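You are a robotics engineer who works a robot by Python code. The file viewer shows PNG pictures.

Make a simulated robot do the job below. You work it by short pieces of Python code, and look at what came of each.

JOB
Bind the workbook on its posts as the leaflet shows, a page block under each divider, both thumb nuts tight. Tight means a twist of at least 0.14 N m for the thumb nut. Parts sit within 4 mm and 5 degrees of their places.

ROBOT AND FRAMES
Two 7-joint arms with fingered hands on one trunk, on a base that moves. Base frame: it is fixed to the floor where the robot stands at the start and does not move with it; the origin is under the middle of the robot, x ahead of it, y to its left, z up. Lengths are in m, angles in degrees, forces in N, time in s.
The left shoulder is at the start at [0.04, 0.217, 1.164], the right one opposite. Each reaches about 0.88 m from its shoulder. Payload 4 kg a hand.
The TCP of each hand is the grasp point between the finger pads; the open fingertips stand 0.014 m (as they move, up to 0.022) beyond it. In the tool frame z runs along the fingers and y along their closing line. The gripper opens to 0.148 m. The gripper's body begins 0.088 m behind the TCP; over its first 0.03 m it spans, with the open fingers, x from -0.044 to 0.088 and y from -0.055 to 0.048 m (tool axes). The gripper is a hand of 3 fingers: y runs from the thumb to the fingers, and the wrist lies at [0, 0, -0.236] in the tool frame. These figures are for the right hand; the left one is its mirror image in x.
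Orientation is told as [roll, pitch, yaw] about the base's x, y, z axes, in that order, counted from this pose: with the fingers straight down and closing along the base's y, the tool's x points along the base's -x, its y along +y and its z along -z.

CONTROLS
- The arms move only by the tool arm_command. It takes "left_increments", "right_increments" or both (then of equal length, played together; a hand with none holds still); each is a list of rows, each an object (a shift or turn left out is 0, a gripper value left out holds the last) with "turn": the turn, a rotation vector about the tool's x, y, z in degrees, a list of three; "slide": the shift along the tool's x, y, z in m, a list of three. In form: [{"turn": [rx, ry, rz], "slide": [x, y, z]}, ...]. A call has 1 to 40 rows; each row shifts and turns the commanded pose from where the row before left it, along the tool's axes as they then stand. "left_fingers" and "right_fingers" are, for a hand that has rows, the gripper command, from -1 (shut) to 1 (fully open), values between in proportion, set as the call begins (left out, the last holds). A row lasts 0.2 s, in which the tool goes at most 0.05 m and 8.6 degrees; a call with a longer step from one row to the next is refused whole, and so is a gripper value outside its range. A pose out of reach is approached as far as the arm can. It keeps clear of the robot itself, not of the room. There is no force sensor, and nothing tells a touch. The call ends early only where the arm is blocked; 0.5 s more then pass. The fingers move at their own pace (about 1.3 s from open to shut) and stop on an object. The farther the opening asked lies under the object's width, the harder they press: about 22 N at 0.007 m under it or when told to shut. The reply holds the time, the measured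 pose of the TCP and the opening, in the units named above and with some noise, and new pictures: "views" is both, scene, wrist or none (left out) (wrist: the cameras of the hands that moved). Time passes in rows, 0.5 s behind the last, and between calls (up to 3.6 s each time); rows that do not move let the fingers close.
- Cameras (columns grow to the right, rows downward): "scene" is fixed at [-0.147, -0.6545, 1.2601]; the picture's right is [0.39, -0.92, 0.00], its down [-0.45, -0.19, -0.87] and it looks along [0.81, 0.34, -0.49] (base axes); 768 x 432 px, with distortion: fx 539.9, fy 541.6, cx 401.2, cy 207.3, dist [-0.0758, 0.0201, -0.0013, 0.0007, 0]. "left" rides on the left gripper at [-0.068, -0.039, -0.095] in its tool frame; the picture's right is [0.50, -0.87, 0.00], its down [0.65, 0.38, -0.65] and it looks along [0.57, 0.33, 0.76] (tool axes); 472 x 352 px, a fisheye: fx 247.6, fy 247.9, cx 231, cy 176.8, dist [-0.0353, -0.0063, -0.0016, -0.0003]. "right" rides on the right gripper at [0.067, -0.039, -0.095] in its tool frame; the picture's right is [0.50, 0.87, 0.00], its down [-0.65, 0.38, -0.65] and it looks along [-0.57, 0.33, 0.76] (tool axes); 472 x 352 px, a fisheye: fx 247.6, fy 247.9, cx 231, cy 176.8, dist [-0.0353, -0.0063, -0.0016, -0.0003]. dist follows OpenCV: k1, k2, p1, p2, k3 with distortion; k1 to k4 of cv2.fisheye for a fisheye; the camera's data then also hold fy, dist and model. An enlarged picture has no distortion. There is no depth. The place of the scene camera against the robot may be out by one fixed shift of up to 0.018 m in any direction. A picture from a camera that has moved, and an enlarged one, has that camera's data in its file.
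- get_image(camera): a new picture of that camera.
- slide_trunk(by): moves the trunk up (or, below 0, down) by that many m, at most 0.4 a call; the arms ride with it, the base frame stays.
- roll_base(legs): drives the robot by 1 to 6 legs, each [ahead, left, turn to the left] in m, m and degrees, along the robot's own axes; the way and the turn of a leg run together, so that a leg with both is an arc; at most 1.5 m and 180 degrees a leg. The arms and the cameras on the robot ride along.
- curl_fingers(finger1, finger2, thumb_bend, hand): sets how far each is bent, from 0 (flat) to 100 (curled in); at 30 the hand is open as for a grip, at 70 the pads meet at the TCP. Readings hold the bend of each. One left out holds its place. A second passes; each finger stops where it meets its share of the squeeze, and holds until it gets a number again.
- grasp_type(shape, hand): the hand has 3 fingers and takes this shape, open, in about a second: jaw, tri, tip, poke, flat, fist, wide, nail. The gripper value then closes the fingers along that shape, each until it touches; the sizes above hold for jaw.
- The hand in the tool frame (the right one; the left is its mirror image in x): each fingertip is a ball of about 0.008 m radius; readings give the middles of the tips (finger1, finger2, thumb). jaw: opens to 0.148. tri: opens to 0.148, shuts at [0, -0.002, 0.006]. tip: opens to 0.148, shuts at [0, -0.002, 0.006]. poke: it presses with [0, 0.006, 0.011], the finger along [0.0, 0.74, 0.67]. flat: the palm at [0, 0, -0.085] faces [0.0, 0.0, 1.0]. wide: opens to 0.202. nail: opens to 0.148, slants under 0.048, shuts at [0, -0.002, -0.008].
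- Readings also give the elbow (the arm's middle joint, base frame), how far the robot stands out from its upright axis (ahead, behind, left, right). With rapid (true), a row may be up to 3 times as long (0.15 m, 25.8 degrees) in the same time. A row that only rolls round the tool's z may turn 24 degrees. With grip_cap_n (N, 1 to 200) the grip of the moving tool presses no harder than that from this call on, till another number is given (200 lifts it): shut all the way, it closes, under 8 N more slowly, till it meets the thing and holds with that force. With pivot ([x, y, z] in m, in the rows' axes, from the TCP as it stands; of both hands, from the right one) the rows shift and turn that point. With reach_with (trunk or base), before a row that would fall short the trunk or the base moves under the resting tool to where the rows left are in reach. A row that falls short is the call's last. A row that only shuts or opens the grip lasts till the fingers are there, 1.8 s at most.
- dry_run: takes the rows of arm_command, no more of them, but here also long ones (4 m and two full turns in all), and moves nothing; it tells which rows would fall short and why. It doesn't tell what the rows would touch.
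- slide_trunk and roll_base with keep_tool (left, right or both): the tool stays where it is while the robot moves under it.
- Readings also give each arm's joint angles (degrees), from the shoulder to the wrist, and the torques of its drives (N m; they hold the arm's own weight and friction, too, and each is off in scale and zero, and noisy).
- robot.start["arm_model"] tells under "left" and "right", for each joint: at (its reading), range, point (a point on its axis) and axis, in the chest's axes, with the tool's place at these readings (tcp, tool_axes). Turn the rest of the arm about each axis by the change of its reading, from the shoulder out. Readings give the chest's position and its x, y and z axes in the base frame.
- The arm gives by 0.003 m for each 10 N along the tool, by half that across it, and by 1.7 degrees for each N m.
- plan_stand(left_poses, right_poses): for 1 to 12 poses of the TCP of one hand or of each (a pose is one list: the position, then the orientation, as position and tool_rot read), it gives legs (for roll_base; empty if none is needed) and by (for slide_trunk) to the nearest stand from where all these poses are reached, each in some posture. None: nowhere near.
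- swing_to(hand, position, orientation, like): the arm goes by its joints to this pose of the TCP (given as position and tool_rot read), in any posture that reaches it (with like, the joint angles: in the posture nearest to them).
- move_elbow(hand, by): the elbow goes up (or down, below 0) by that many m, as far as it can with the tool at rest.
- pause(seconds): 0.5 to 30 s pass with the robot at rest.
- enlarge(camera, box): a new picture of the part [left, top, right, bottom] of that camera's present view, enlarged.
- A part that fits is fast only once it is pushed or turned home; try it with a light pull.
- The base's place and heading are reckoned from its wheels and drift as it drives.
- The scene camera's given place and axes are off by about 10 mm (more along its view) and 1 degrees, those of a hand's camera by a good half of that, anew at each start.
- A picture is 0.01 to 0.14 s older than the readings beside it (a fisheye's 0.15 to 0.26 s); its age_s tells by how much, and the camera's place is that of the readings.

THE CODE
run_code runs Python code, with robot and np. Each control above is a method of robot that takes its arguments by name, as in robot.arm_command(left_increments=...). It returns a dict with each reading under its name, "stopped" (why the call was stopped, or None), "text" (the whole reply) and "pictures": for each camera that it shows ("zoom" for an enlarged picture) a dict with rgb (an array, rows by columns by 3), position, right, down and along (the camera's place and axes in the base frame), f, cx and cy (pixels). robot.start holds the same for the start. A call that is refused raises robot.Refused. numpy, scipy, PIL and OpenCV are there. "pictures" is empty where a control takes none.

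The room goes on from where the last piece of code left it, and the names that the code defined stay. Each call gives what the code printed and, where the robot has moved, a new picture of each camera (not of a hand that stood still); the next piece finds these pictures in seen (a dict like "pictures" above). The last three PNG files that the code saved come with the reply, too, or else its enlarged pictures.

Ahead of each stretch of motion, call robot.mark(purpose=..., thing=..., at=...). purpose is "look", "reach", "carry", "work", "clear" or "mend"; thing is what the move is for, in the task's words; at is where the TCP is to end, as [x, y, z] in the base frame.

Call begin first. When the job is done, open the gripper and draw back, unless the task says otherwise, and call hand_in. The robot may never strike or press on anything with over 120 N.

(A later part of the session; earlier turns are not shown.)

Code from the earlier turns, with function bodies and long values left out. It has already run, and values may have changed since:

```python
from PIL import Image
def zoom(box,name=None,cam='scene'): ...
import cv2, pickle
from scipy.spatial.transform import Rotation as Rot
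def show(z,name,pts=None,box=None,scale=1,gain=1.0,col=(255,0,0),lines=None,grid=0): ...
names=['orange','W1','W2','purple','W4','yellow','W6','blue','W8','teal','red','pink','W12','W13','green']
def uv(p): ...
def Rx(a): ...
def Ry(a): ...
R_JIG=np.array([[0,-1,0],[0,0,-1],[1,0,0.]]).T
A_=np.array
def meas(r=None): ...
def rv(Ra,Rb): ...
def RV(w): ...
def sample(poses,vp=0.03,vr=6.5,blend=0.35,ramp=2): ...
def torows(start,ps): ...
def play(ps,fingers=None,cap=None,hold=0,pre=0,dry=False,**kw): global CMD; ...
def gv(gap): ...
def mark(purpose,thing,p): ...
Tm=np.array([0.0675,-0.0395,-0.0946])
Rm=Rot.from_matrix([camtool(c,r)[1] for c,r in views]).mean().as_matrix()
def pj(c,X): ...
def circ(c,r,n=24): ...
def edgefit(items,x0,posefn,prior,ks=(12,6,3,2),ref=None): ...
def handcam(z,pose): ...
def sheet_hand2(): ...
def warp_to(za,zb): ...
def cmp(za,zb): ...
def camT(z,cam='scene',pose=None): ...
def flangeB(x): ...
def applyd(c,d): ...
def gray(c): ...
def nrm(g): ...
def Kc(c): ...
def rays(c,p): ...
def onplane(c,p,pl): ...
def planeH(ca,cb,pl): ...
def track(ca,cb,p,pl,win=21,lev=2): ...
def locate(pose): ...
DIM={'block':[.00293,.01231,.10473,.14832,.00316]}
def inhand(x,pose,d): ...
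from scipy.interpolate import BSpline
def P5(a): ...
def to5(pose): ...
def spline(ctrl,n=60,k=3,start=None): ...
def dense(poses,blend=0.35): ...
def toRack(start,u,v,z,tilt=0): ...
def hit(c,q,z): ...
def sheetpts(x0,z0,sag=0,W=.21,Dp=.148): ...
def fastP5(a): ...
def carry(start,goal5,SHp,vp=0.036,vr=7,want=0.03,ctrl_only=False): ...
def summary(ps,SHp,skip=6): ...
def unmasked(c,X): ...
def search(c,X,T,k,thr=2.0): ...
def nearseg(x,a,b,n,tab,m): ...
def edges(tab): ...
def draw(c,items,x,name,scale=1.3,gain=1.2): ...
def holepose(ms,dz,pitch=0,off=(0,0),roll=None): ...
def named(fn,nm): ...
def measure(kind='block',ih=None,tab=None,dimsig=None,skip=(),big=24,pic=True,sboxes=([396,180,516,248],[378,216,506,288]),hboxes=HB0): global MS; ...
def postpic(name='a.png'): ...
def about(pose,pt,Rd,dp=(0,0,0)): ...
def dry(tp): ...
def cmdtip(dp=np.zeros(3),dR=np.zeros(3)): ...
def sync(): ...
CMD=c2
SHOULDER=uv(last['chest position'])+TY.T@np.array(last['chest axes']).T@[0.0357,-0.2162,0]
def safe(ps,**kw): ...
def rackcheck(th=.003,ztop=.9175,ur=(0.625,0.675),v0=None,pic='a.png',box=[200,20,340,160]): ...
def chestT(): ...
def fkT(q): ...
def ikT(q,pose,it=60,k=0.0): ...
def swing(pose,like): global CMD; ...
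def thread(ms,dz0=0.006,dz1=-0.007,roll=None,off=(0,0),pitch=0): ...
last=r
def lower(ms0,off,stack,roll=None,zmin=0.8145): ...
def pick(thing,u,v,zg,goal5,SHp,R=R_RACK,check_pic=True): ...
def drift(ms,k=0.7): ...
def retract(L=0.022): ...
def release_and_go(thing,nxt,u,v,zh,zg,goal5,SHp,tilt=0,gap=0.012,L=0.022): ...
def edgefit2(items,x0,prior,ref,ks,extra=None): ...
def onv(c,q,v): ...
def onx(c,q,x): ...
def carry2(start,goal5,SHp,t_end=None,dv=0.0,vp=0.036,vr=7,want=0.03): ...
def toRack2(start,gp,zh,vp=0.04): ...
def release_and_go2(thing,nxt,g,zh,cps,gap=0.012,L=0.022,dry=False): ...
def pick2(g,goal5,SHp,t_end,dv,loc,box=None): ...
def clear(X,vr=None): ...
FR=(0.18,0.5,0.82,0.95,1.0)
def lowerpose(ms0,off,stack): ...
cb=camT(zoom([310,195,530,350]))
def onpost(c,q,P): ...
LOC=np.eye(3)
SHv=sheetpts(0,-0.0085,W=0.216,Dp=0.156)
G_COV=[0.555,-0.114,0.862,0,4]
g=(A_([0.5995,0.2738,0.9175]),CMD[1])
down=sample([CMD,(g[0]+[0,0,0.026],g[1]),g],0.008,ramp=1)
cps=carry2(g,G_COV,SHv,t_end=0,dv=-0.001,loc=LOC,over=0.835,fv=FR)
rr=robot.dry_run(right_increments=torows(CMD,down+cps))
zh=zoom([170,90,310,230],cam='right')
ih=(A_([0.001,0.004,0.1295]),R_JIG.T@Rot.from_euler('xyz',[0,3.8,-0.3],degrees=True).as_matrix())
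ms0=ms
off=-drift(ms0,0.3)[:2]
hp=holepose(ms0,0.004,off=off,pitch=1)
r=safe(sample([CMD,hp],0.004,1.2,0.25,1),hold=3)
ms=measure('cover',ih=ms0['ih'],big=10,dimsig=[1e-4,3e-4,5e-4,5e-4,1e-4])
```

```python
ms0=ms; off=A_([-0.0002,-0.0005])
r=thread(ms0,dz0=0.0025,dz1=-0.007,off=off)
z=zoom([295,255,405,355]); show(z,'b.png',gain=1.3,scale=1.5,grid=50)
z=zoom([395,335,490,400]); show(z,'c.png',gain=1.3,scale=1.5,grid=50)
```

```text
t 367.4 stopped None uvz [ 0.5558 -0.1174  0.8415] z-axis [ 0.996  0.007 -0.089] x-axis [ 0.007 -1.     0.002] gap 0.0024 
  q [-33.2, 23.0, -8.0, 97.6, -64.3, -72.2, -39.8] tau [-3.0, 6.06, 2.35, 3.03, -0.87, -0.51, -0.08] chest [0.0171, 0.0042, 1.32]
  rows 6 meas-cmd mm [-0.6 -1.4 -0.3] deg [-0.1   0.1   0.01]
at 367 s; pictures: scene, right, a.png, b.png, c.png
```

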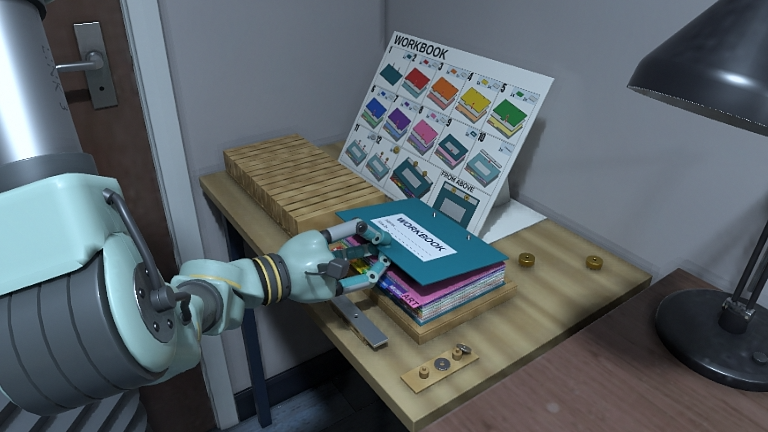

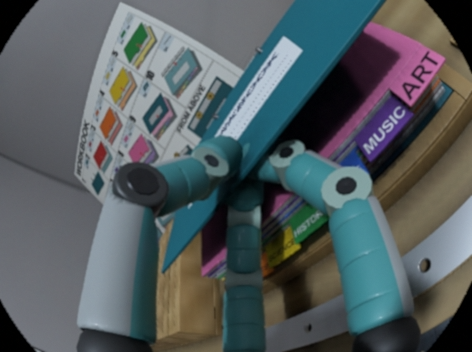

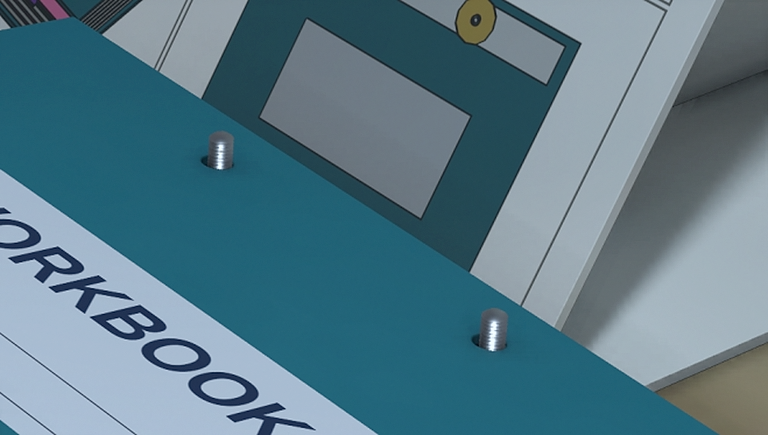

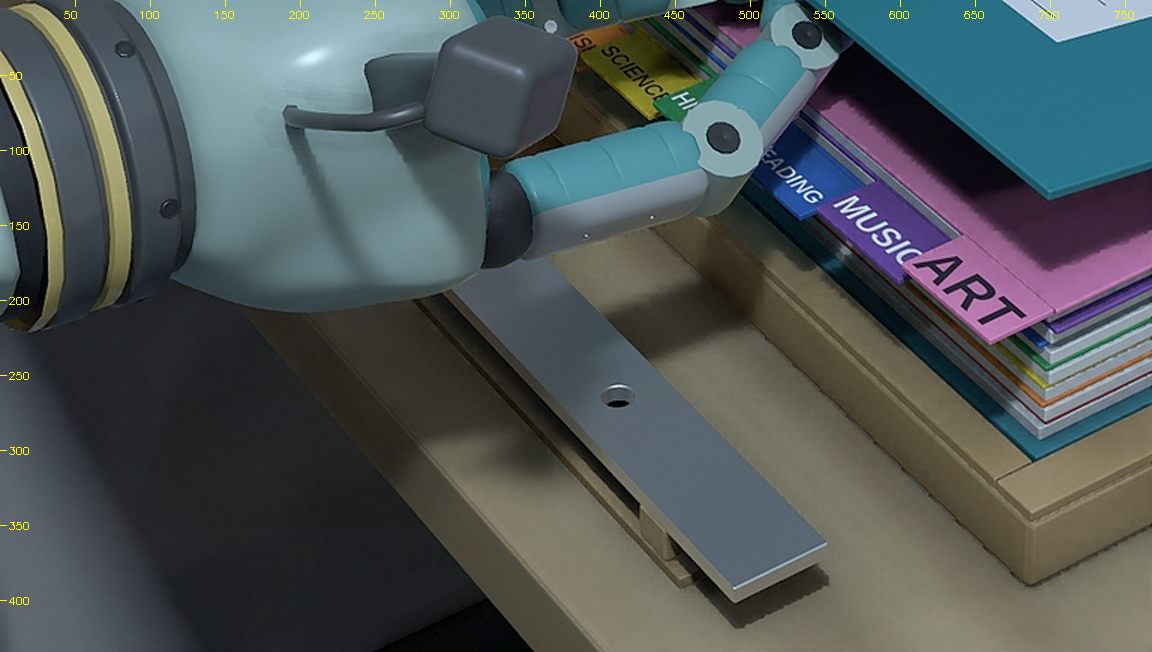

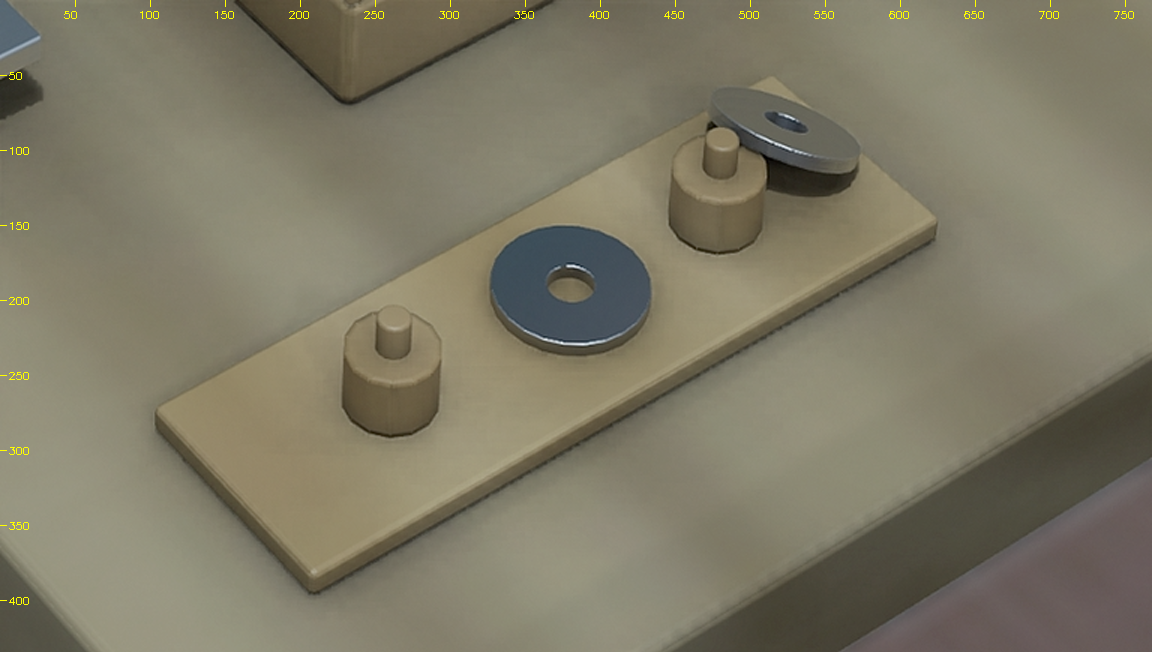

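```python
b=holepose(ms0,-0.0125,pitch=2.25,off=off+A_([0.0003,0])); print(b[0])
r=safe(sample([CMD,b],0.004,1.2,0.4,1),hold=2)
d,lf,ls=locate(CMD); print(np.round(d,4),ls)
zb1=zoom([370,190,472,310],cam='right'); zb2=zoom([270,280,370,352],cam='right')
Image.fromarray(np.hstack([show(z,None,gain=1.5,scale=1.3,grid=50) for z in (zb1,zb2)])).save('a.png')
HB=[applyd(handcam(z,CMD),d) for z in (zb1,zb2)]
st=robot.start['pictures']['scene']['rgb']; show(st,'b.png',box=[390,320,500,405],scale=6,gain=1.3)
print({k:last[k] for k in ['left_position','left_elbow','stands out','robot x, y, heading','trunk travel left (down, up)',"right joints allow a turn about the tool's z of"]}, uv(last['left_position']),uv(last['left_elbow']))
```

```text
[ 0.5574 -0.116   0.8414]
t 368.5 stopped None uvz [ 0.5563 -0.1166  0.8403] z-axis [ 0.992  0.006 -0.125] x-axis [ 0.005 -1.    -0.003] gap 0.0024 
  q [-33.7, 23.5, -7.6, 99.6, -61.3, -71.0, -42.8] tau [-3.92, 6.75, 3.12, 3.74, -0.79, -0.55, -0.11] chest [0.0169, 0.0042, 1.32]
  rows 5 meas-cmd mm [-1.1 -0.6 -1.1] deg [ 0.18 -0.05 -0.09]
[ 0.001   0.0048 -0.0052  0.0009 -0.0063 -0.0028] (96, 0.04)
{'left_position': [0.249, 0.212, 1.256], 'left_elbow': [0.0696, 0.3553, 1.654], 'stands out': [0.38, 0.276, 0.392, 0.514], 'robot x, y, heading': [0.0157, 0.0044, 16.9], 'trunk travel left (down, up)': [-0.491, 0.015], "right joints allow a turn about the tool's z of": [220.0, -210.0]} [0.1015 0.3109 1.256 ] [-0.1263  0.3393  1.654 ]
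at 369 s; pictures: scene, a.png, b.png
```

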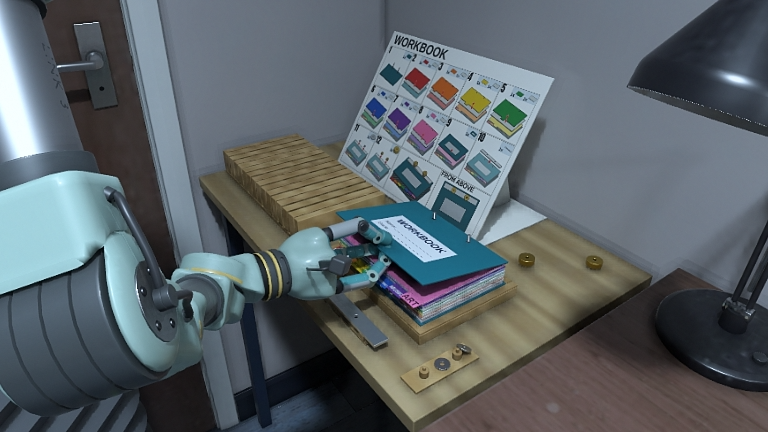

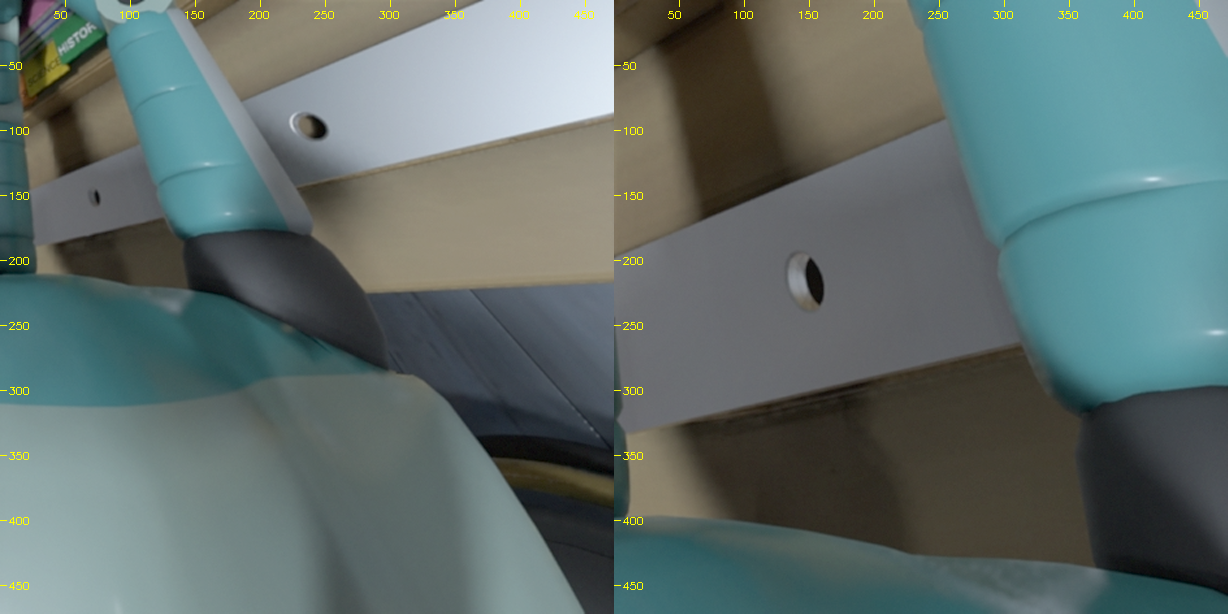

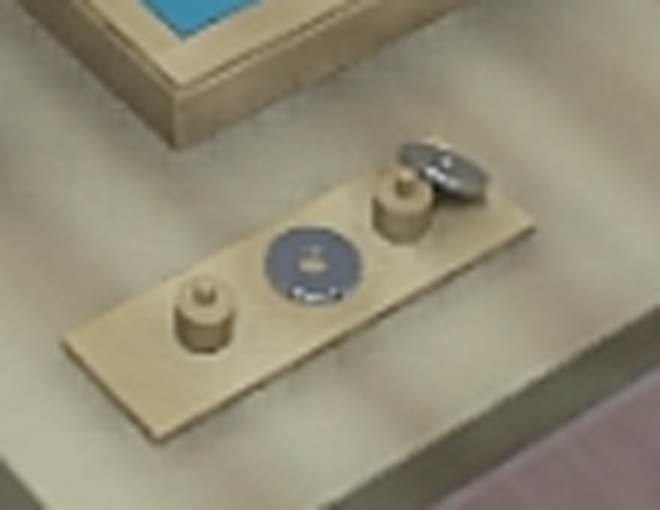

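```python
def tri2(*obs):
    A=np.zeros((3,3));b=np.zeros(3);rs=[(c['o'],rays(c,A_([q],float))[0]) for c,q in obs]
    for o,d in rs:
        M=np.eye(3)-np.outer(d,d);A+=M;b+=M@o
    P=np.linalg.solve(A,b); return P,[round(float(np.linalg.norm(np.cross(P-o,d))),4) for o,d in rs]
cs1=camT(zoom([295,255,405,355]))
BB,e=tri2((HB[0],(238,96.5)),(cs1,(412,263.5))); print('B',BB,e)
BA,e=tri2((HB[1],(147,216)),(cb,(122,252.5))); print('A',BA,e,np.linalg.norm(BA-BB))
zb=(BA[2]+BB[2])/2
for q in [(51,205),(82,192),(253,421),(295,402)]: print(hit(cb,q,zb))
print('end',hit(cs1,(489.5,392),zb),hit(cs1,(550.5,362.5),zb),'thick',onpost(cs1,(489.5,402),hit(cs1,(489.5,392),zb)))
print('hand edges',hit(HB[0],(195,74),zb),hit(HB[0],(370,0),zb),hit(HB[0],(235,142),zb),hit(HB[0],(470,87),zb))
print('stand',onpost(cs1,(443,373),hit(cs1,(443,352),zb-0.003)),hit(cs1,(443,352),zb-0.003))
cw=camT(zoom([395,335,490,400]))
print('table near jig',hit(cs1,(686,389),0.759),'board',[hit(cw,q,0.762) for q in [(104,273),(209,383),(623,144),(515,51)]])
```

```text
B [ 0.4932 -0.1502  0.7742] [0.0003, 0.0003]
A [ 0.4931 -0.0698  0.7737] [0.0002, 0.0002] 0.08043559241346225
[ 0.482  -0.0117  0.7739]
[ 0.5012 -0.0104  0.7739]
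[ 0.4814 -0.2095  0.7739]
[ 0.5035 -0.2103  0.7739]
end [ 0.4821 -0.2099  0.7739] [ 0.5033 -0.2099  0.7739] thick [ 0.4821 -0.2099  0.7701]
hand edges [ 0.5043 -0.1438  0.7739] [ 0.5047 -0.1911  0.7739] [ 0.4823 -0.1407  0.7739] [ 0.4827 -0.1867  0.7739]
stand [ 0.4816 -0.1854  0.7627] [ 0.4817 -0.1855  0.7709]
table near jig [ 0.5391 -0.229   0.759 ] board [array([ 0.4859, -0.2602,  0.762 ]), array([ 0.4862, -0.2912,  0.762 ]), array([ 0.5853, -0.2906,  0.762 ]), array([ 0.5851, -0.2601,  0.762 ])]
at 369 s; pictures: 871_zoom.png, 872_zoom.png
```

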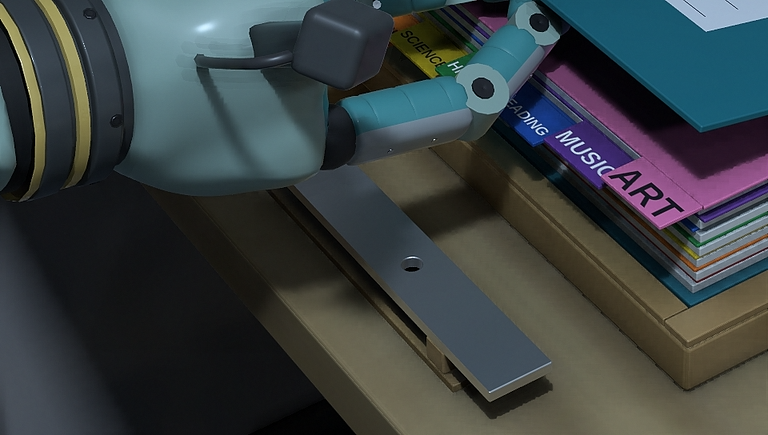

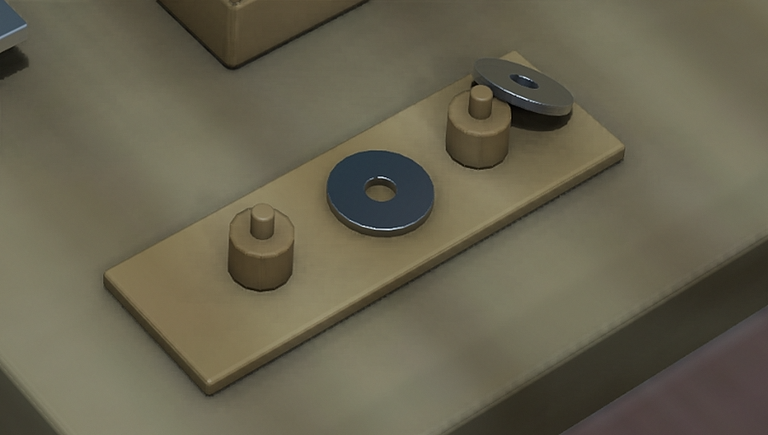

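```python
def Rzt(a): return Rot.from_euler('z',a,degrees=True).as_matrix()
def HV(yaw): return P5([0,0,0,yaw,90])[1]
print(np.round(HV(-180),2),np.round(HV(-90),2))
def handpts(r):
    P=[]
    for a in (-90,30,150):
        e=A_([np.cos(np.radians(a)),np.sin(np.radians(a)),0]); k=(r-0.0095)
        for rr,z,rad in ((r,0.006,0.008),(0.0237+k*0.85,-0.014,0.0095),(0.0456+k*0.6,-0.039,0.0105),(0.04+k*0.3,-0.065,0.011),(0.038,-0.09,0.013)):
            P.append(np.r_[e*rr+[0,0,z],rad])
    for z in (-0.1,-0.13): P.append([0,0,z,0.052])
    P+= [[0.07,-0.041,-0.1,0.022],[0,0,-0.19,0.04],[0,0,-0.236,0.06]]
    return A_(P)
def sdfbox(X,lo,hi):
    d=np.maximum(A_(lo)-X,X-A_(hi)); return np.linalg.norm(np.maximum(d,0),axis=1)+np.minimum(d.max(1),0)
SOFF=A_([0.002,0.0045,-0.004])
def hclear(pose,r):
    H=handpts(r); X=pose[0]+SOFF+H[:,:3]@pose[1].T; rad=H[:,3]; u,v,z=X.T
    o={'table':sdfbox(X,[0.46,-0.35,0.7],[0.95,0.44,0.760]),'jig':sdfbox(X,[0.539,-0.229,0.7],[0.72,0.01,0.779]),'book':sdfbox(X,[0.548,-0.218,0.7],[0.705,0,0.817]),
       'tabs':sdfbox(X,[0.537,-0.215,0.7],[0.56,-0.003,0.814]),'leaf':np.hypot(np.maximum(0,(0.8107+(z-0.902)*0.578-u)*0.866),np.maximum(0,-0.112-v)),'desk':sdfbox(X,[0.0,-1,0.7],[0.95,-0.36,0.80])}
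    return {k:round(float((d-rad).min()),3) for k,d in o.items()}
def hsum(ps,r):
    cs=[hclear(p,r) for p in ps]; print(len(ps),{k:min(c[k] for c in cs) for k in cs[0]},'wr-sh %.3f..%.3f'%(min(w:=[np.linalg.norm(p-0.236*R[:,2]-SHOULDER) for p,R in ps]),max(w)))
rt=retract(0.028); p0,R0=rt[-1]; pit0=to5(rt[-1])[4]
BARG=A_([0.4931-0.002+0.007,-0.110-0.0045,0.7815])
ss=np.linspace(0,1,80); cp=A_([p0,[0.508,-0.116,0.865],[0.505,-0.115,0.88],[0.498,-0.1145,0.875],[BARG[0],BARG[1],0.85],[BARG[0],BARG[1],0.812]])
Pp=BSpline(np.r_[[0]*3,np.linspace(0,1,4),[1]*3],cp,3)(ss)
sm=lambda x:np.clip(x,0,1)**2*(3-2*np.clip(x,0,1))
path=[]
for s,p in zip(ss,Pp):
    pit=pit0+(90-pit0)*np.sin(np.pi/2*min(1,s/0.7)); ph=180*np.clip((s-0.05)/0.83,0,1)**1.25
    R=R_JIG@Rx(-pit)@Rzt(ph); path.append((p,R@RV(rv(R_JIG@Rx(-pit0),R0)*max(0,1-s*6))))
ps=sample(path,vp=0.012,vr=8.2,blend=None); hsum(ps,0.032)
for p in ps[::3]: print(np.round(p[0],3),np.round(p[1][:,2],2),hclear(p,0.032))
g=(BARG,HV(-180)); print('grip',hclear(g,0.032))
up=(BARG+[0,0,0.075],g[1]); over=(A_([0.6935,-0.1145,0.856]),g[1])
rr=robot.dry_run(right_increments=torows(CMD,[rt[-1]]+ps+[g,up,over,(over[0]-[0,0,0.025],g[1])])); print(rr['text'])
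```

```text
[[-0.  1. -0.]
 [ 1.  0. -0.]
 [ 0. -0. -1.]] [[-1. -0.  0.]
 [-0.  1. -0.]
 [ 0. -0. -1.]]
31 {'table': 0.034, 'jig': 0.024, 'book': 0.01, 'tabs': 0.004, 'leaf': 0.195, 'desk': 0.182} wr-sh 0.306..0.443
[ 0.527 -0.116  0.846] [ 0.98  0.01 -0.17] {'table': 0.049, 'jig': 0.039, 'book': 0.01, 'tabs': 0.004, 'leaf': 0.195, 'desk': 0.182}
[ 0.513 -0.116  0.862] [ 0.87  0.   -0.49] {'table': 0.069, 'jig': 0.057, 'book': 0.034, 'tabs': 0.027, 'leaf': 0.22, 'desk': 0.197}
[ 0.507 -0.116  0.871] [ 0.69 -0.   -0.73] {'table': 0.076, 'jig': 0.071, 'book': 0.049, 'tabs': 0.044, 'leaf': 0.222, 'desk': 0.2}
[ 0.505 -0.115  0.875] [ 0.47 -0.   -0.88] {'table': 0.083, 'jig': 0.084, 'book': 0.053, 'tabs': 0.051, 'leaf': 0.223, 'desk': 0.205}
[ 0.503 -0.115  0.877] [ 0.27 -0.   -0.96] {'table': 0.09, 'jig': 0.086, 'book': 0.052, 'tabs': 0.051, 'leaf': 0.225, 'desk': 0.218}
[ 0.501 -0.115  0.876] [ 0.12 -0.   -0.99] {'table': 0.095, 'jig': 0.083, 'book': 0.047, 'tabs': 0.048, 'leaf': 0.218, 'desk': 0.21}
[ 0.5   -0.115  0.872] [ 0.03 -0.   -1.  ] {'table': 0.094, 'jig': 0.076, 'book': 0.04, 'tabs': 0.041, 'leaf': 0.211, 'desk': 0.212}
[ 0.499 -0.115  0.866] [ 0.  0. -1.] {'table': 0.088, 'jig': 0.07, 'book': 0.035, 'tabs': 0.035, 'leaf': 0.209, 'desk': 0.222}
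[ 0.498 -0.115  0.856] [ 0.  0. -1.] {'table': 0.078, 'jig': 0.061, 'book': 0.029, 'tabs': 0.027, 'leaf': 0.213, 'desk': 0.22}
[ 0.498 -0.115  0.836] [ 0.  0. -1.] {'table': 0.058, 'jig': 0.044, 'book': 0.025, 'tabs': 0.016, 'leaf': 0.209, 'desk': 0.201}
[ 0.498 -0.114  0.812] [ 0.  0. -1.] {'table': 0.034, 'jig': 0.024, 'book': 0.017, 'tabs': 0.008, 'leaf': 0.197, 'desk': 0.194}
grip {'table': 0.003, 'jig': 0.012, 'book': 0.008, 'tabs': -0.003, 'leaf': 0.182, 'desk': 0.189}
every row is in reach
right fingertips at the last pose, as now bent (base frame): [[0.537, -0.458, 0.827], [0.531, -0.467, 0.826], [0.523, -0.456, 0.826]]
at 369 s; pictures: scene
```

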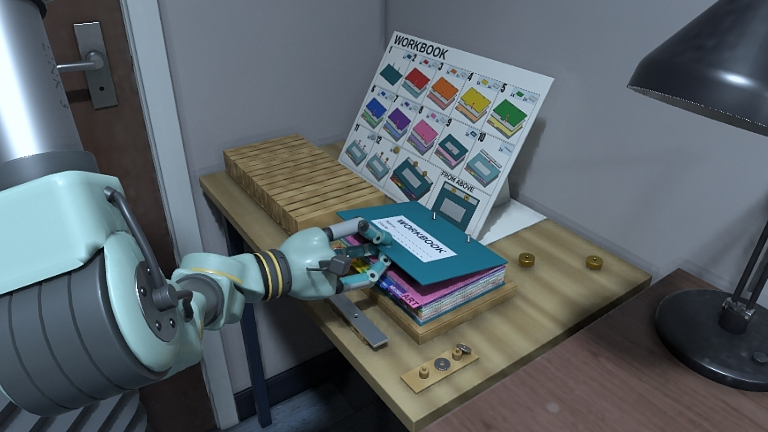

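```python
tilt=Ry(-3.5); print((tilt@HV(-180))[:,2])
path2=[(p+A_([-0.001,0,0])*sm(s*2-1),Ry(-3.5*sm(s/0.6))@R) for s,(p,R) in zip(ss,path)]
ps=sample(path2,vp=0.014,vr=8.3,blend=None); hsum(ps,0.030)
rr=robot.dry_run(right_increments=torows(CMD,rt+ps)); assert 'every row is in reach' in rr['text']
mark('clear','front cover',rt[-1][0]); r=play(rt,fingers=gv(0.016),pre=1)
mark('reach','metal bar',BARG); r=play(ps,fingers=gv(0.044),hold=3); print(r['right_fingertips'],r['right_bend'])
z=zoom([290,200,440,350]); show(z,'a.png',gain=1.3,scale=1.5,grid=50)
```

```text
[ 0.061  -0.     -0.9981]
30 {'table': 0.032, 'jig': 0.026, 'book': 0.01, 'tabs': 0.005, 'leaf': 0.196, 'desk': 0.182} wr-sh 0.305..0.443
t 370.8 stopped None uvz [ 0.527  -0.1171  0.8446] z-axis [ 0.119  0.993 -0.019] x-axis [0.126 0.004 0.992] gap 0.0177 
  q [-36.5, 21.4, -8.5, 102.2, -63.4, -72.8, -42.3] tau [-4.03, 4.81, 1.96, 3.07, -0.82, -0.5, -0.04] chest [0.0166, 0.0043, 1.32]
  rows 4 meas-cmd mm [-2.4 -1.2  1.2] deg [-63.67 -64.26  72.63]
t 377.4 stopped None uvz [ 0.4945 -0.1151  0.8109] z-axis [ 0.014 -0.992 -0.127] x-axis [-0.998 -0.007 -0.061] gap 0.046 
  q [-19.9, 20.9, 27.4, 117.8, 72.9, -129.7, 82.1] tau [0.09, 8.33, 2.76, 4.1, -0.01, 0.22, -0.01] chest [0.0185, 0.0035, 1.3207]
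  rows 33 meas-cmd mm [-2.6 -0.6 -1.1] deg [-68.44  63.66  68.84]
[[0.0261, 0.0153, 0.0064], [-0.0264, 0.0148, 0.0054], [0.0007, -0.0297, 0.0049]] [58.0, 58.0, 58.0]
at 377 s; pictures: scene, right, a.png
```

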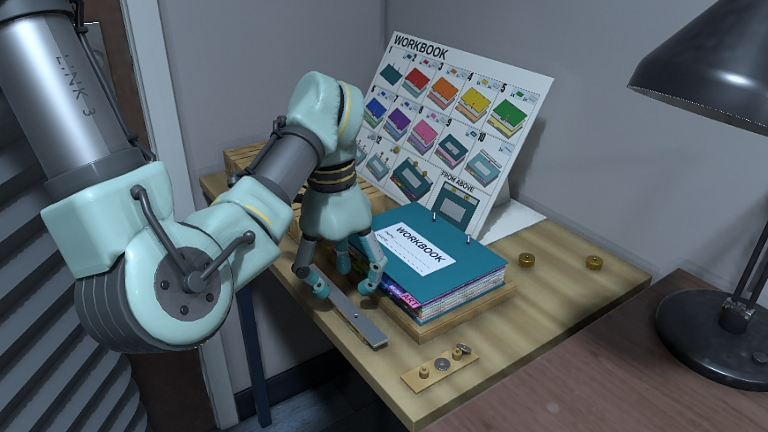

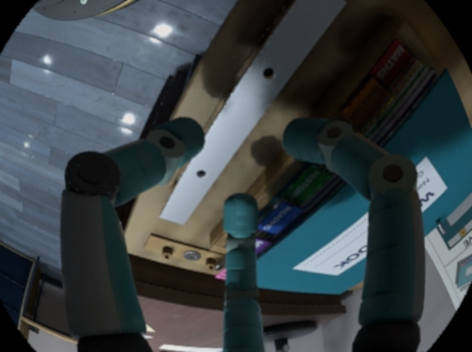

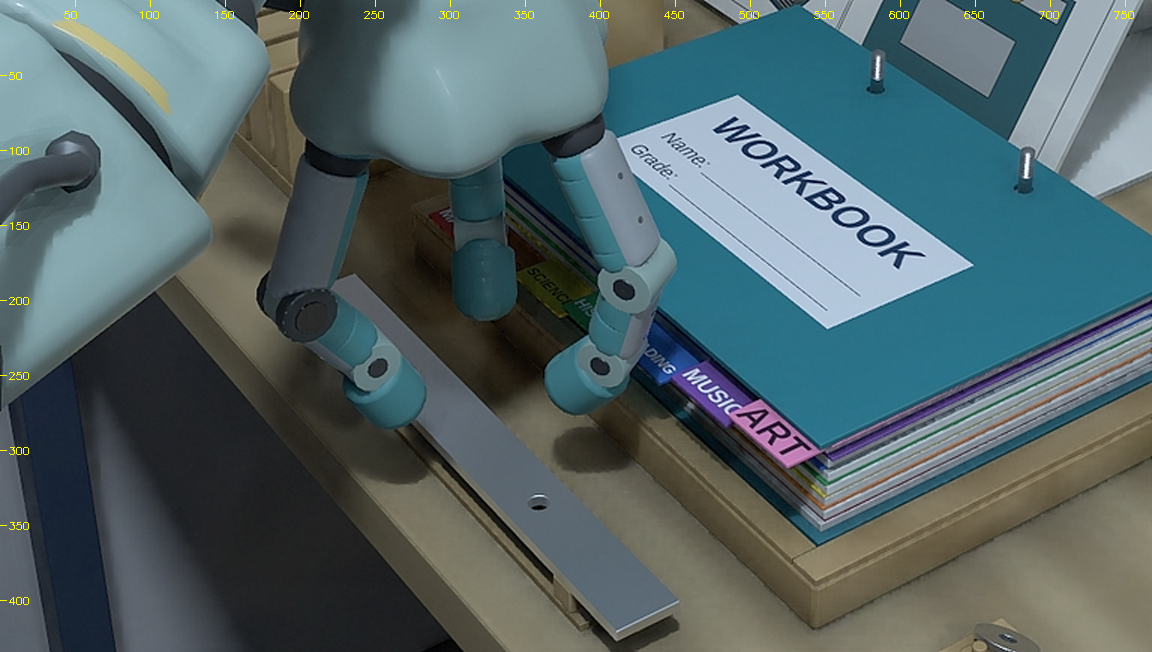

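```python
import types
used=set()
for n_,f_ in list(globals().items()):
    if isinstance(f_,types.FunctionType):
        def names(co):
            s=set(co.co_names)
            for k_ in co.co_consts:
                if isinstance(k_,types.CodeType): s|=names(k_)
            return s
        for x_ in names(f_.__code__):
            if x_ in globals() and not callable(globals()[x_]) and not isinstance(globals()[x_],types.ModuleType): used.add(x_)
print(sorted(used))
R0=np.diag([-1.,1,-1]); print(meas(),CMD)
print(Tm, np.round(Rm,3) if 'Rm' in globals() else None)
```

```text
['CMD', 'DIM', 'EPOCH', 'FISH', 'FM', 'HAND', 'HMEAN', 'HOFF', 'I3', 'IH', 'JYAW', 'LBOX', 'LOG', 'LP', 'LREF', 'LX', 'MS', 'OBS', 'OVC', 'P', 'PAR', 'PL', 'POST', 'R0', 'RACKV', 'RG', 'RJ', 'RJm', 'R_JIG', 'R_RACK', 'Rm', 'SHOULDER', 'SOFF', 'TIPA', 'TIPB', 'TIPM', 'TY', 'Tm', 'YAW', 'Z0', 'ZT', '_A', '_K', '_K2', '_Pp', '_TR', '_at', '_tcp', 'c_', 'items', 'last', 'nm', 'rng', 'robot', 'sH', 'sS', 'x']
(array([ 0.4945, -0.1151,  0.8109]), array([[-0.    ,  0.9981,  0.061 ],
       [ 1.    , -0.0001,  0.0017],
       [ 0.0017,  0.061 , -0.9981]])) (array([ 0.4971, -0.1145,  0.812 ]), array([[-0.    ,  0.9981,  0.061 ],
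       [ 1.    ,  0.    ,  0.    ],
       [-0.    ,  0.061 , -0.9981]]))
[ 0.0675 -0.0395 -0.0946] [[ 0.5   -0.656 -0.565]
 [ 0.866  0.379  0.327]
 [-0.001 -0.653  0.758]]
at 377 s; pictures: none, as the robot has not moved
```

```python
def ballsil(o,ctr,r,dirn,n=14,span=65):
    w=ctr-o; w/=np.linalg.norm(w); a=dirn-w*(dirn@w); a/=np.linalg.norm(a); b=np.cross(w,a)
    t=np.radians(np.linspace(-span,span,n))[:,None]
    return ctr+r*(a*np.cos(t)+b*np.sin(t)), -a*np.sin(t)+b*np.cos(t)
TIPS=A_(last['right_fingertips'])
def tipdir(t): e=A_([t[0],t[1],0])/np.hypot(t[0],t[1]); return -e*0.55+A_([0,0,0.83])
zs=zoom([305,255,390,315]); cS=camT(zs)
zh=zoom([140,90,340,260],cam='right'); cH=handcam(zh,CMD)
def drawpts(c,Xs,scale=1.5,gain=1.5):
    im=show(c['rgb'],None,scale=scale,gain=gain,grid=50)
    for p in pj(c,np.vstack(Xs)):
        if np.abs(p).max()<1e4: cv2.circle(im,(int(((p[0]+.5)*scale-.5)*8),int(((p[1]+.5)*scale-.5)*8)),8,(255,0,0),-1,cv2.LINE_AA,3)
    return im
W=lambda t,d=0:CMD[0]+d+CMD[1]@t
Image.fromarray(drawpts(cS,[ballsil(cS['o'],W(t,SOFF),0.008,CMD[1]@tipdir(t))[0] for t in TIPS])).save('a.png')
Image.fromarray(drawpts(cH,[ballsil(cH['o'],W(t),0.008,CMD[1]@tipdir(t))[0] for t in TIPS]+[circ(BA-SOFF,0.0032)[0],circ(BB-SOFF,0.0032)[0]],scale=2)).save('b.png')
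```

```text
at 377 s; pictures: a.png, b.png
```

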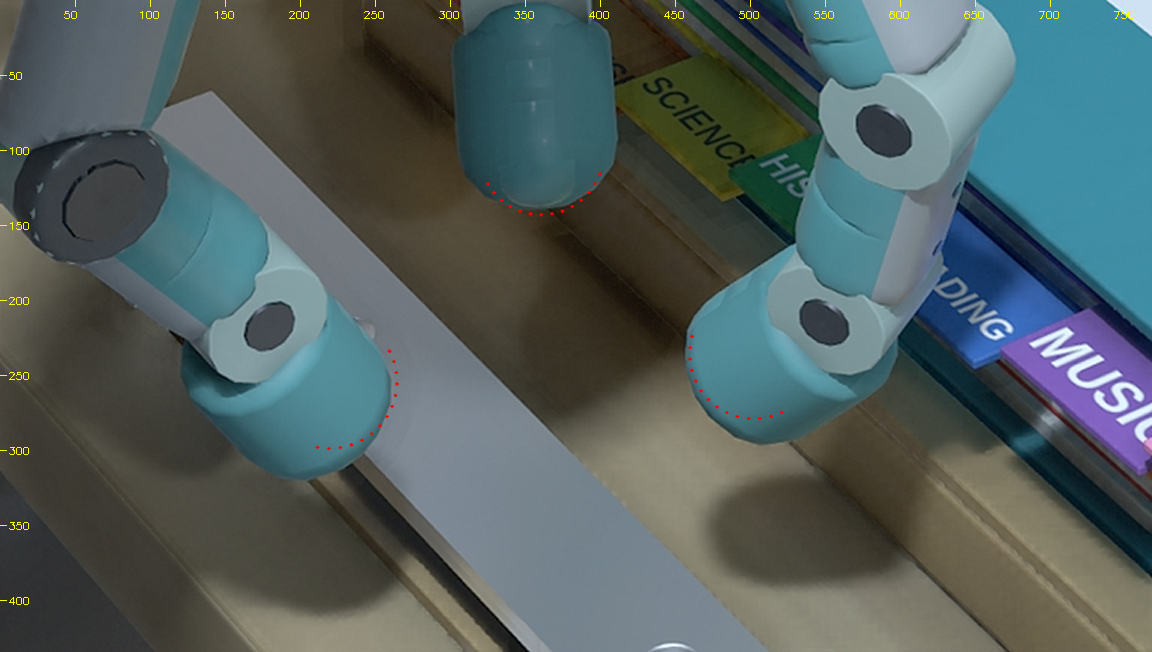

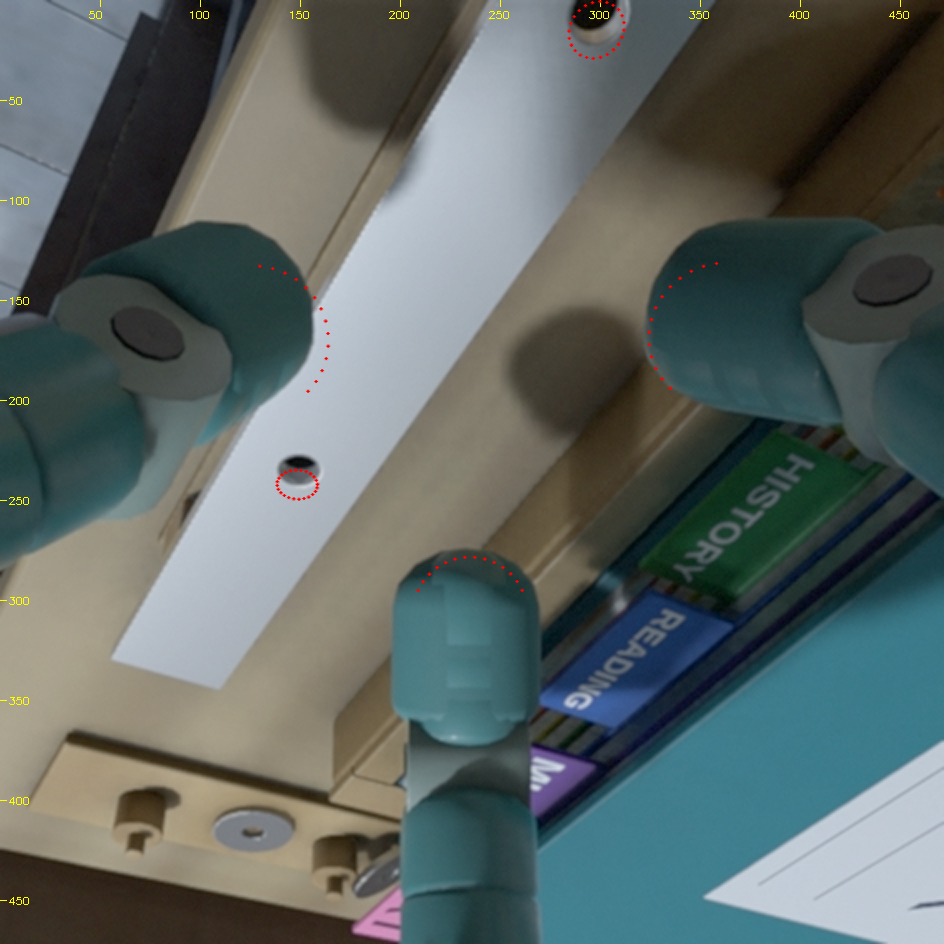

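```python
zh2=zoom([240,45,300,105],cam='right'); cH2=handcam(zh2,CMD); zh3=zoom([175,145,235,205],cam='right'); cH3=handcam(zh3,CMD)
def fitcirc(c,c0,r,z,ks=(16,8,4,2),fr=True):
    f=lambda x:circ([x[0],x[1],z],x[2],36)
    c['mask']=False
    x,sd,st=edgefit([(c,f,0.5)],[c0[0],c0[1],r],None,A_([.01,.01,.001 if fr else 1e-5]),ks=ks); return x,st
Image.fromarray(np.hstack([show(z,None,gain=1.3,scale=1.3,grid=50) for z in (zh2,zh3)])).save('a.png')
for zz in (0.776,0.778,0.780):
    a_=hit(cH,(298,10),zz); b_=hit(cH,(149,234.5),zz); print(zz,a_,b_,np.linalg.norm(a_-b_),'edges',hit(cH,(187,108),zz),hit(cH,(300,82),zz),hit(cH,(56,329),zz),hit(cH,(110,344),zz))
print([np.round(W(t),4) for t in TIPS])
```

```text
0.776 [ 0.4912 -0.0737  0.776 ] [ 0.4909 -0.1535  0.776 ] 0.07980368993061354 edges [ 0.4804 -0.1083  0.776 ] [ 0.5024 -0.088   0.776 ] [ 0.4805 -0.2132  0.776 ] [ 0.5024 -0.2133  0.776 ]
0.778 [ 0.4904 -0.0733  0.778 ] [ 0.4902 -0.1518  0.778 ] 0.07851639894212879 edges [ 0.4798 -0.1073  0.778 ] [ 0.5015 -0.0873  0.778 ] [ 0.48   -0.2106  0.778 ] [ 0.5015 -0.2106  0.778 ]
0.78 [ 0.4897 -0.0729  0.78  ] [ 0.4894 -0.1502  0.78  ] 0.07722910795364403 edges [ 0.4792 -0.1064  0.78  ] [ 0.5006 -0.0867  0.78  ] [ 0.4794 -0.208   0.78  ] [ 0.5006 -0.208   0.78  ]
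[array([ 0.5128, -0.0884,  0.8065]), array([ 0.5122, -0.1409,  0.8075]), array([ 0.4678, -0.1138,  0.8053])]
at 377 s; pictures: a.png
```

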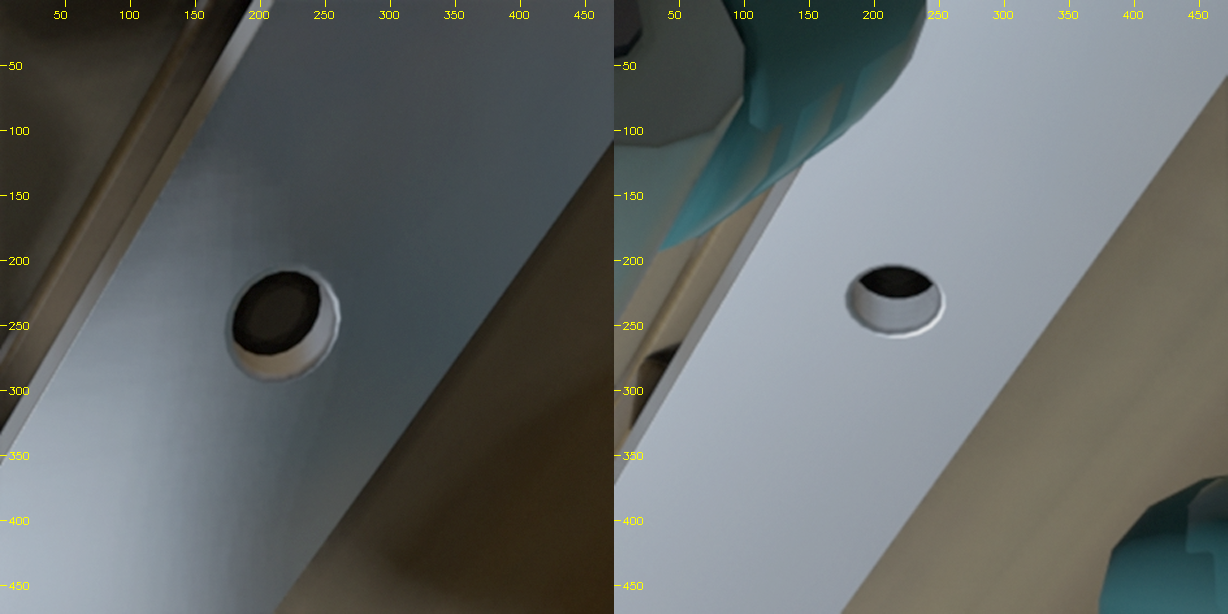

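```python
g=(A_([0.5002,-0.1137,0.7803]),CMD[1])
r=safe(sample([CMD,(g[0]+[0,0,0.018],g[1]),g],0.007,ramp=1))
z=zoom([305,265,390,335]); show(z,'a.png',gain=1.4,scale=1.2,grid=50)
r=play([CMD],fingers=-1,hold=2); print(r['right_fingertips'],r['right_bend'])
z=zoom([305,265,390,335]); show(z,'b.png',gain=1.4,scale=1.2,grid=50)
z=zoom([140,90,340,260],cam='right'); show(z,'c.png',gain=1.5,scale=1.5,grid=50)
```

```text
t 379.2 stopped None uvz [ 0.4988 -0.1149  0.7788] z-axis [ 0.059 -0.002 -0.998] x-axis [ 0.003  1.    -0.002] gap 0.046 
  q [-19.4, 19.6, 26.1, 111.7, 65.0, -120.4, 74.0] tau [-0.01, 9.22, 2.98, 3.86, -0.05, 0.34, -0.1] chest [0.0185, 0.0035, 1.3207]
  rows 6 meas-cmd mm [-1.4 -1.2 -1.5] deg [-0.1  0.1 -0.2]
t 381.0 stopped None uvz [ 0.499  -0.1151  0.7788] z-axis [ 0.061 -0.002 -0.998] x-axis [ 0.002  1.    -0.002] gap 0.027 
  q [-19.4, 19.6, 26.1, 111.7, 65.0, -120.3, 74.0] tau [0.24, 8.27, 3.11, 4.07, -0.06, 0.24, -0.02] chest [0.0186, 0.0034, 1.3207]
  rows 3 meas-cmd mm [-1.2 -1.4 -1.5] deg [-0.1  0.  -0.1]
[[0.0083, 0.008, 0.0007], [-0.0028, 0.0077, 0.0013], [0.0002, -0.0234, 0.0054]] [71.0, 72.0, 61.0]
at 381 s; pictures: scene, right, a.png, b.png, c.png
```

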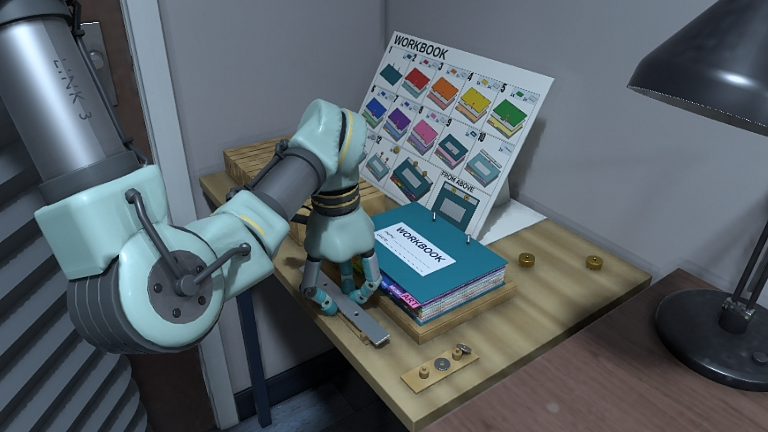

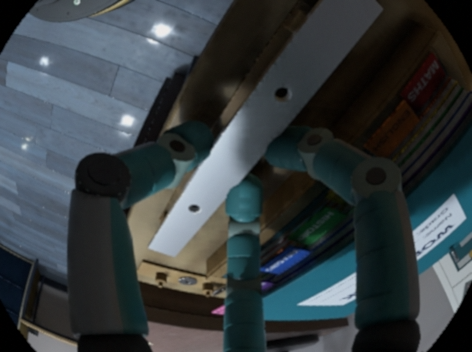

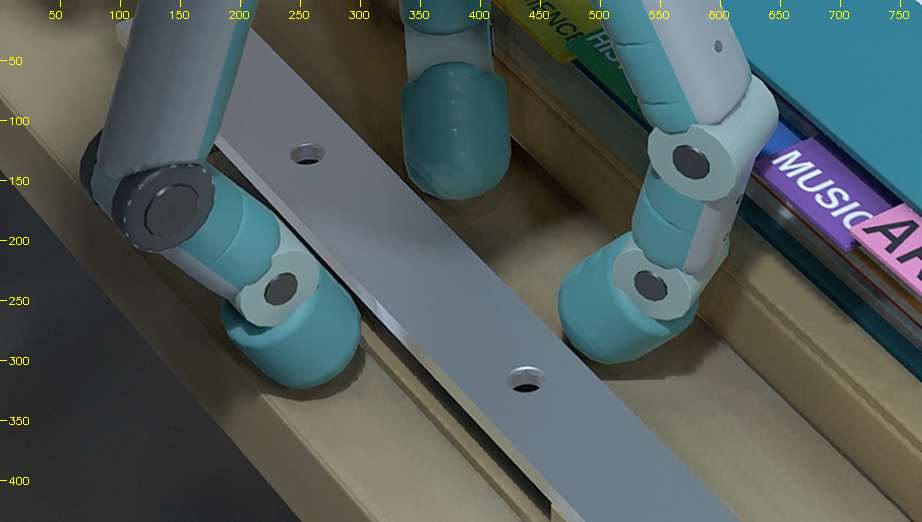

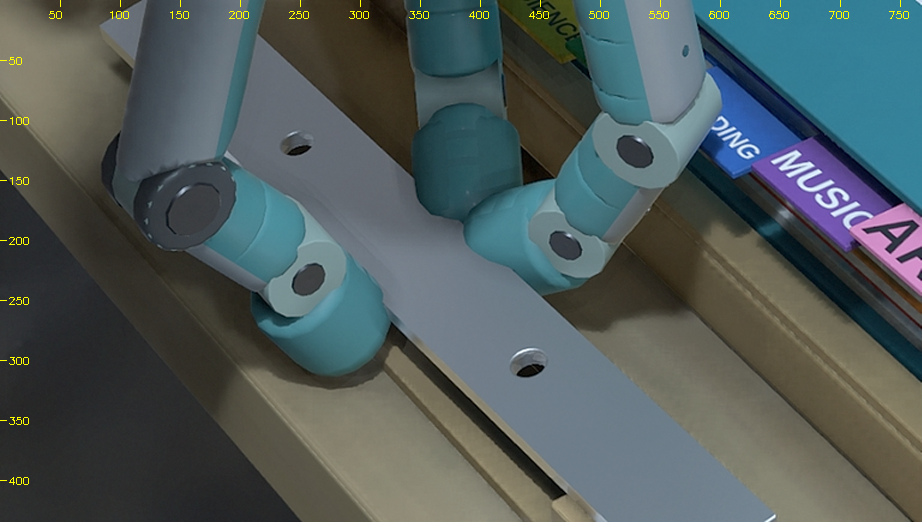

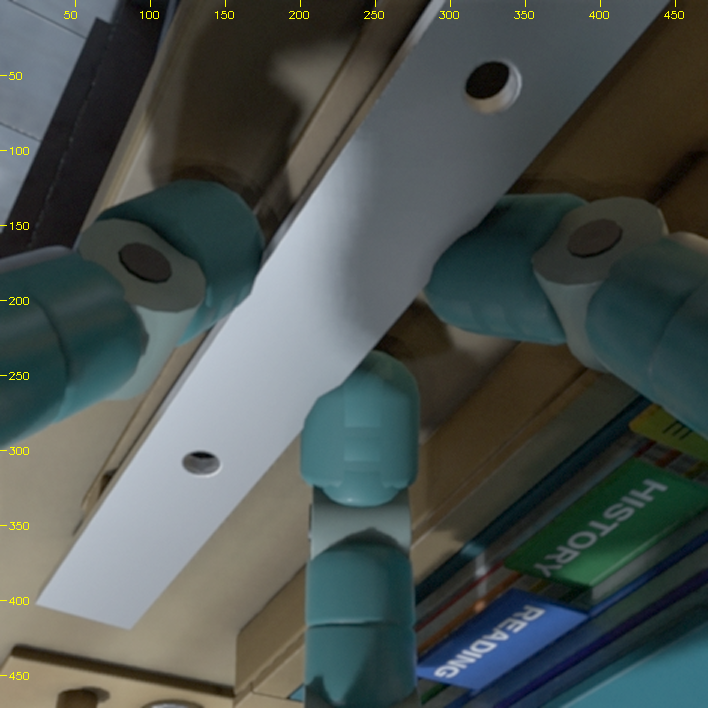

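```python
zS=zoom([300,255,400,355]); cS=camT(zS); show(zS,'a.png',gain=1.4,scale=1.5,grid=50)
zH=zoom([130,20,390,280],cam='right'); cH=handcam(zH,CMD); show(zH,'b.png',gain=1.5,scale=2,grid=50)
zH2=zoom([190,110,310,230],cam='right'); show(zH2,'c.png',gain=1.7,scale=2,grid=50)
```

```text
at 381 s; pictures: a.png, b.png, c.png
```

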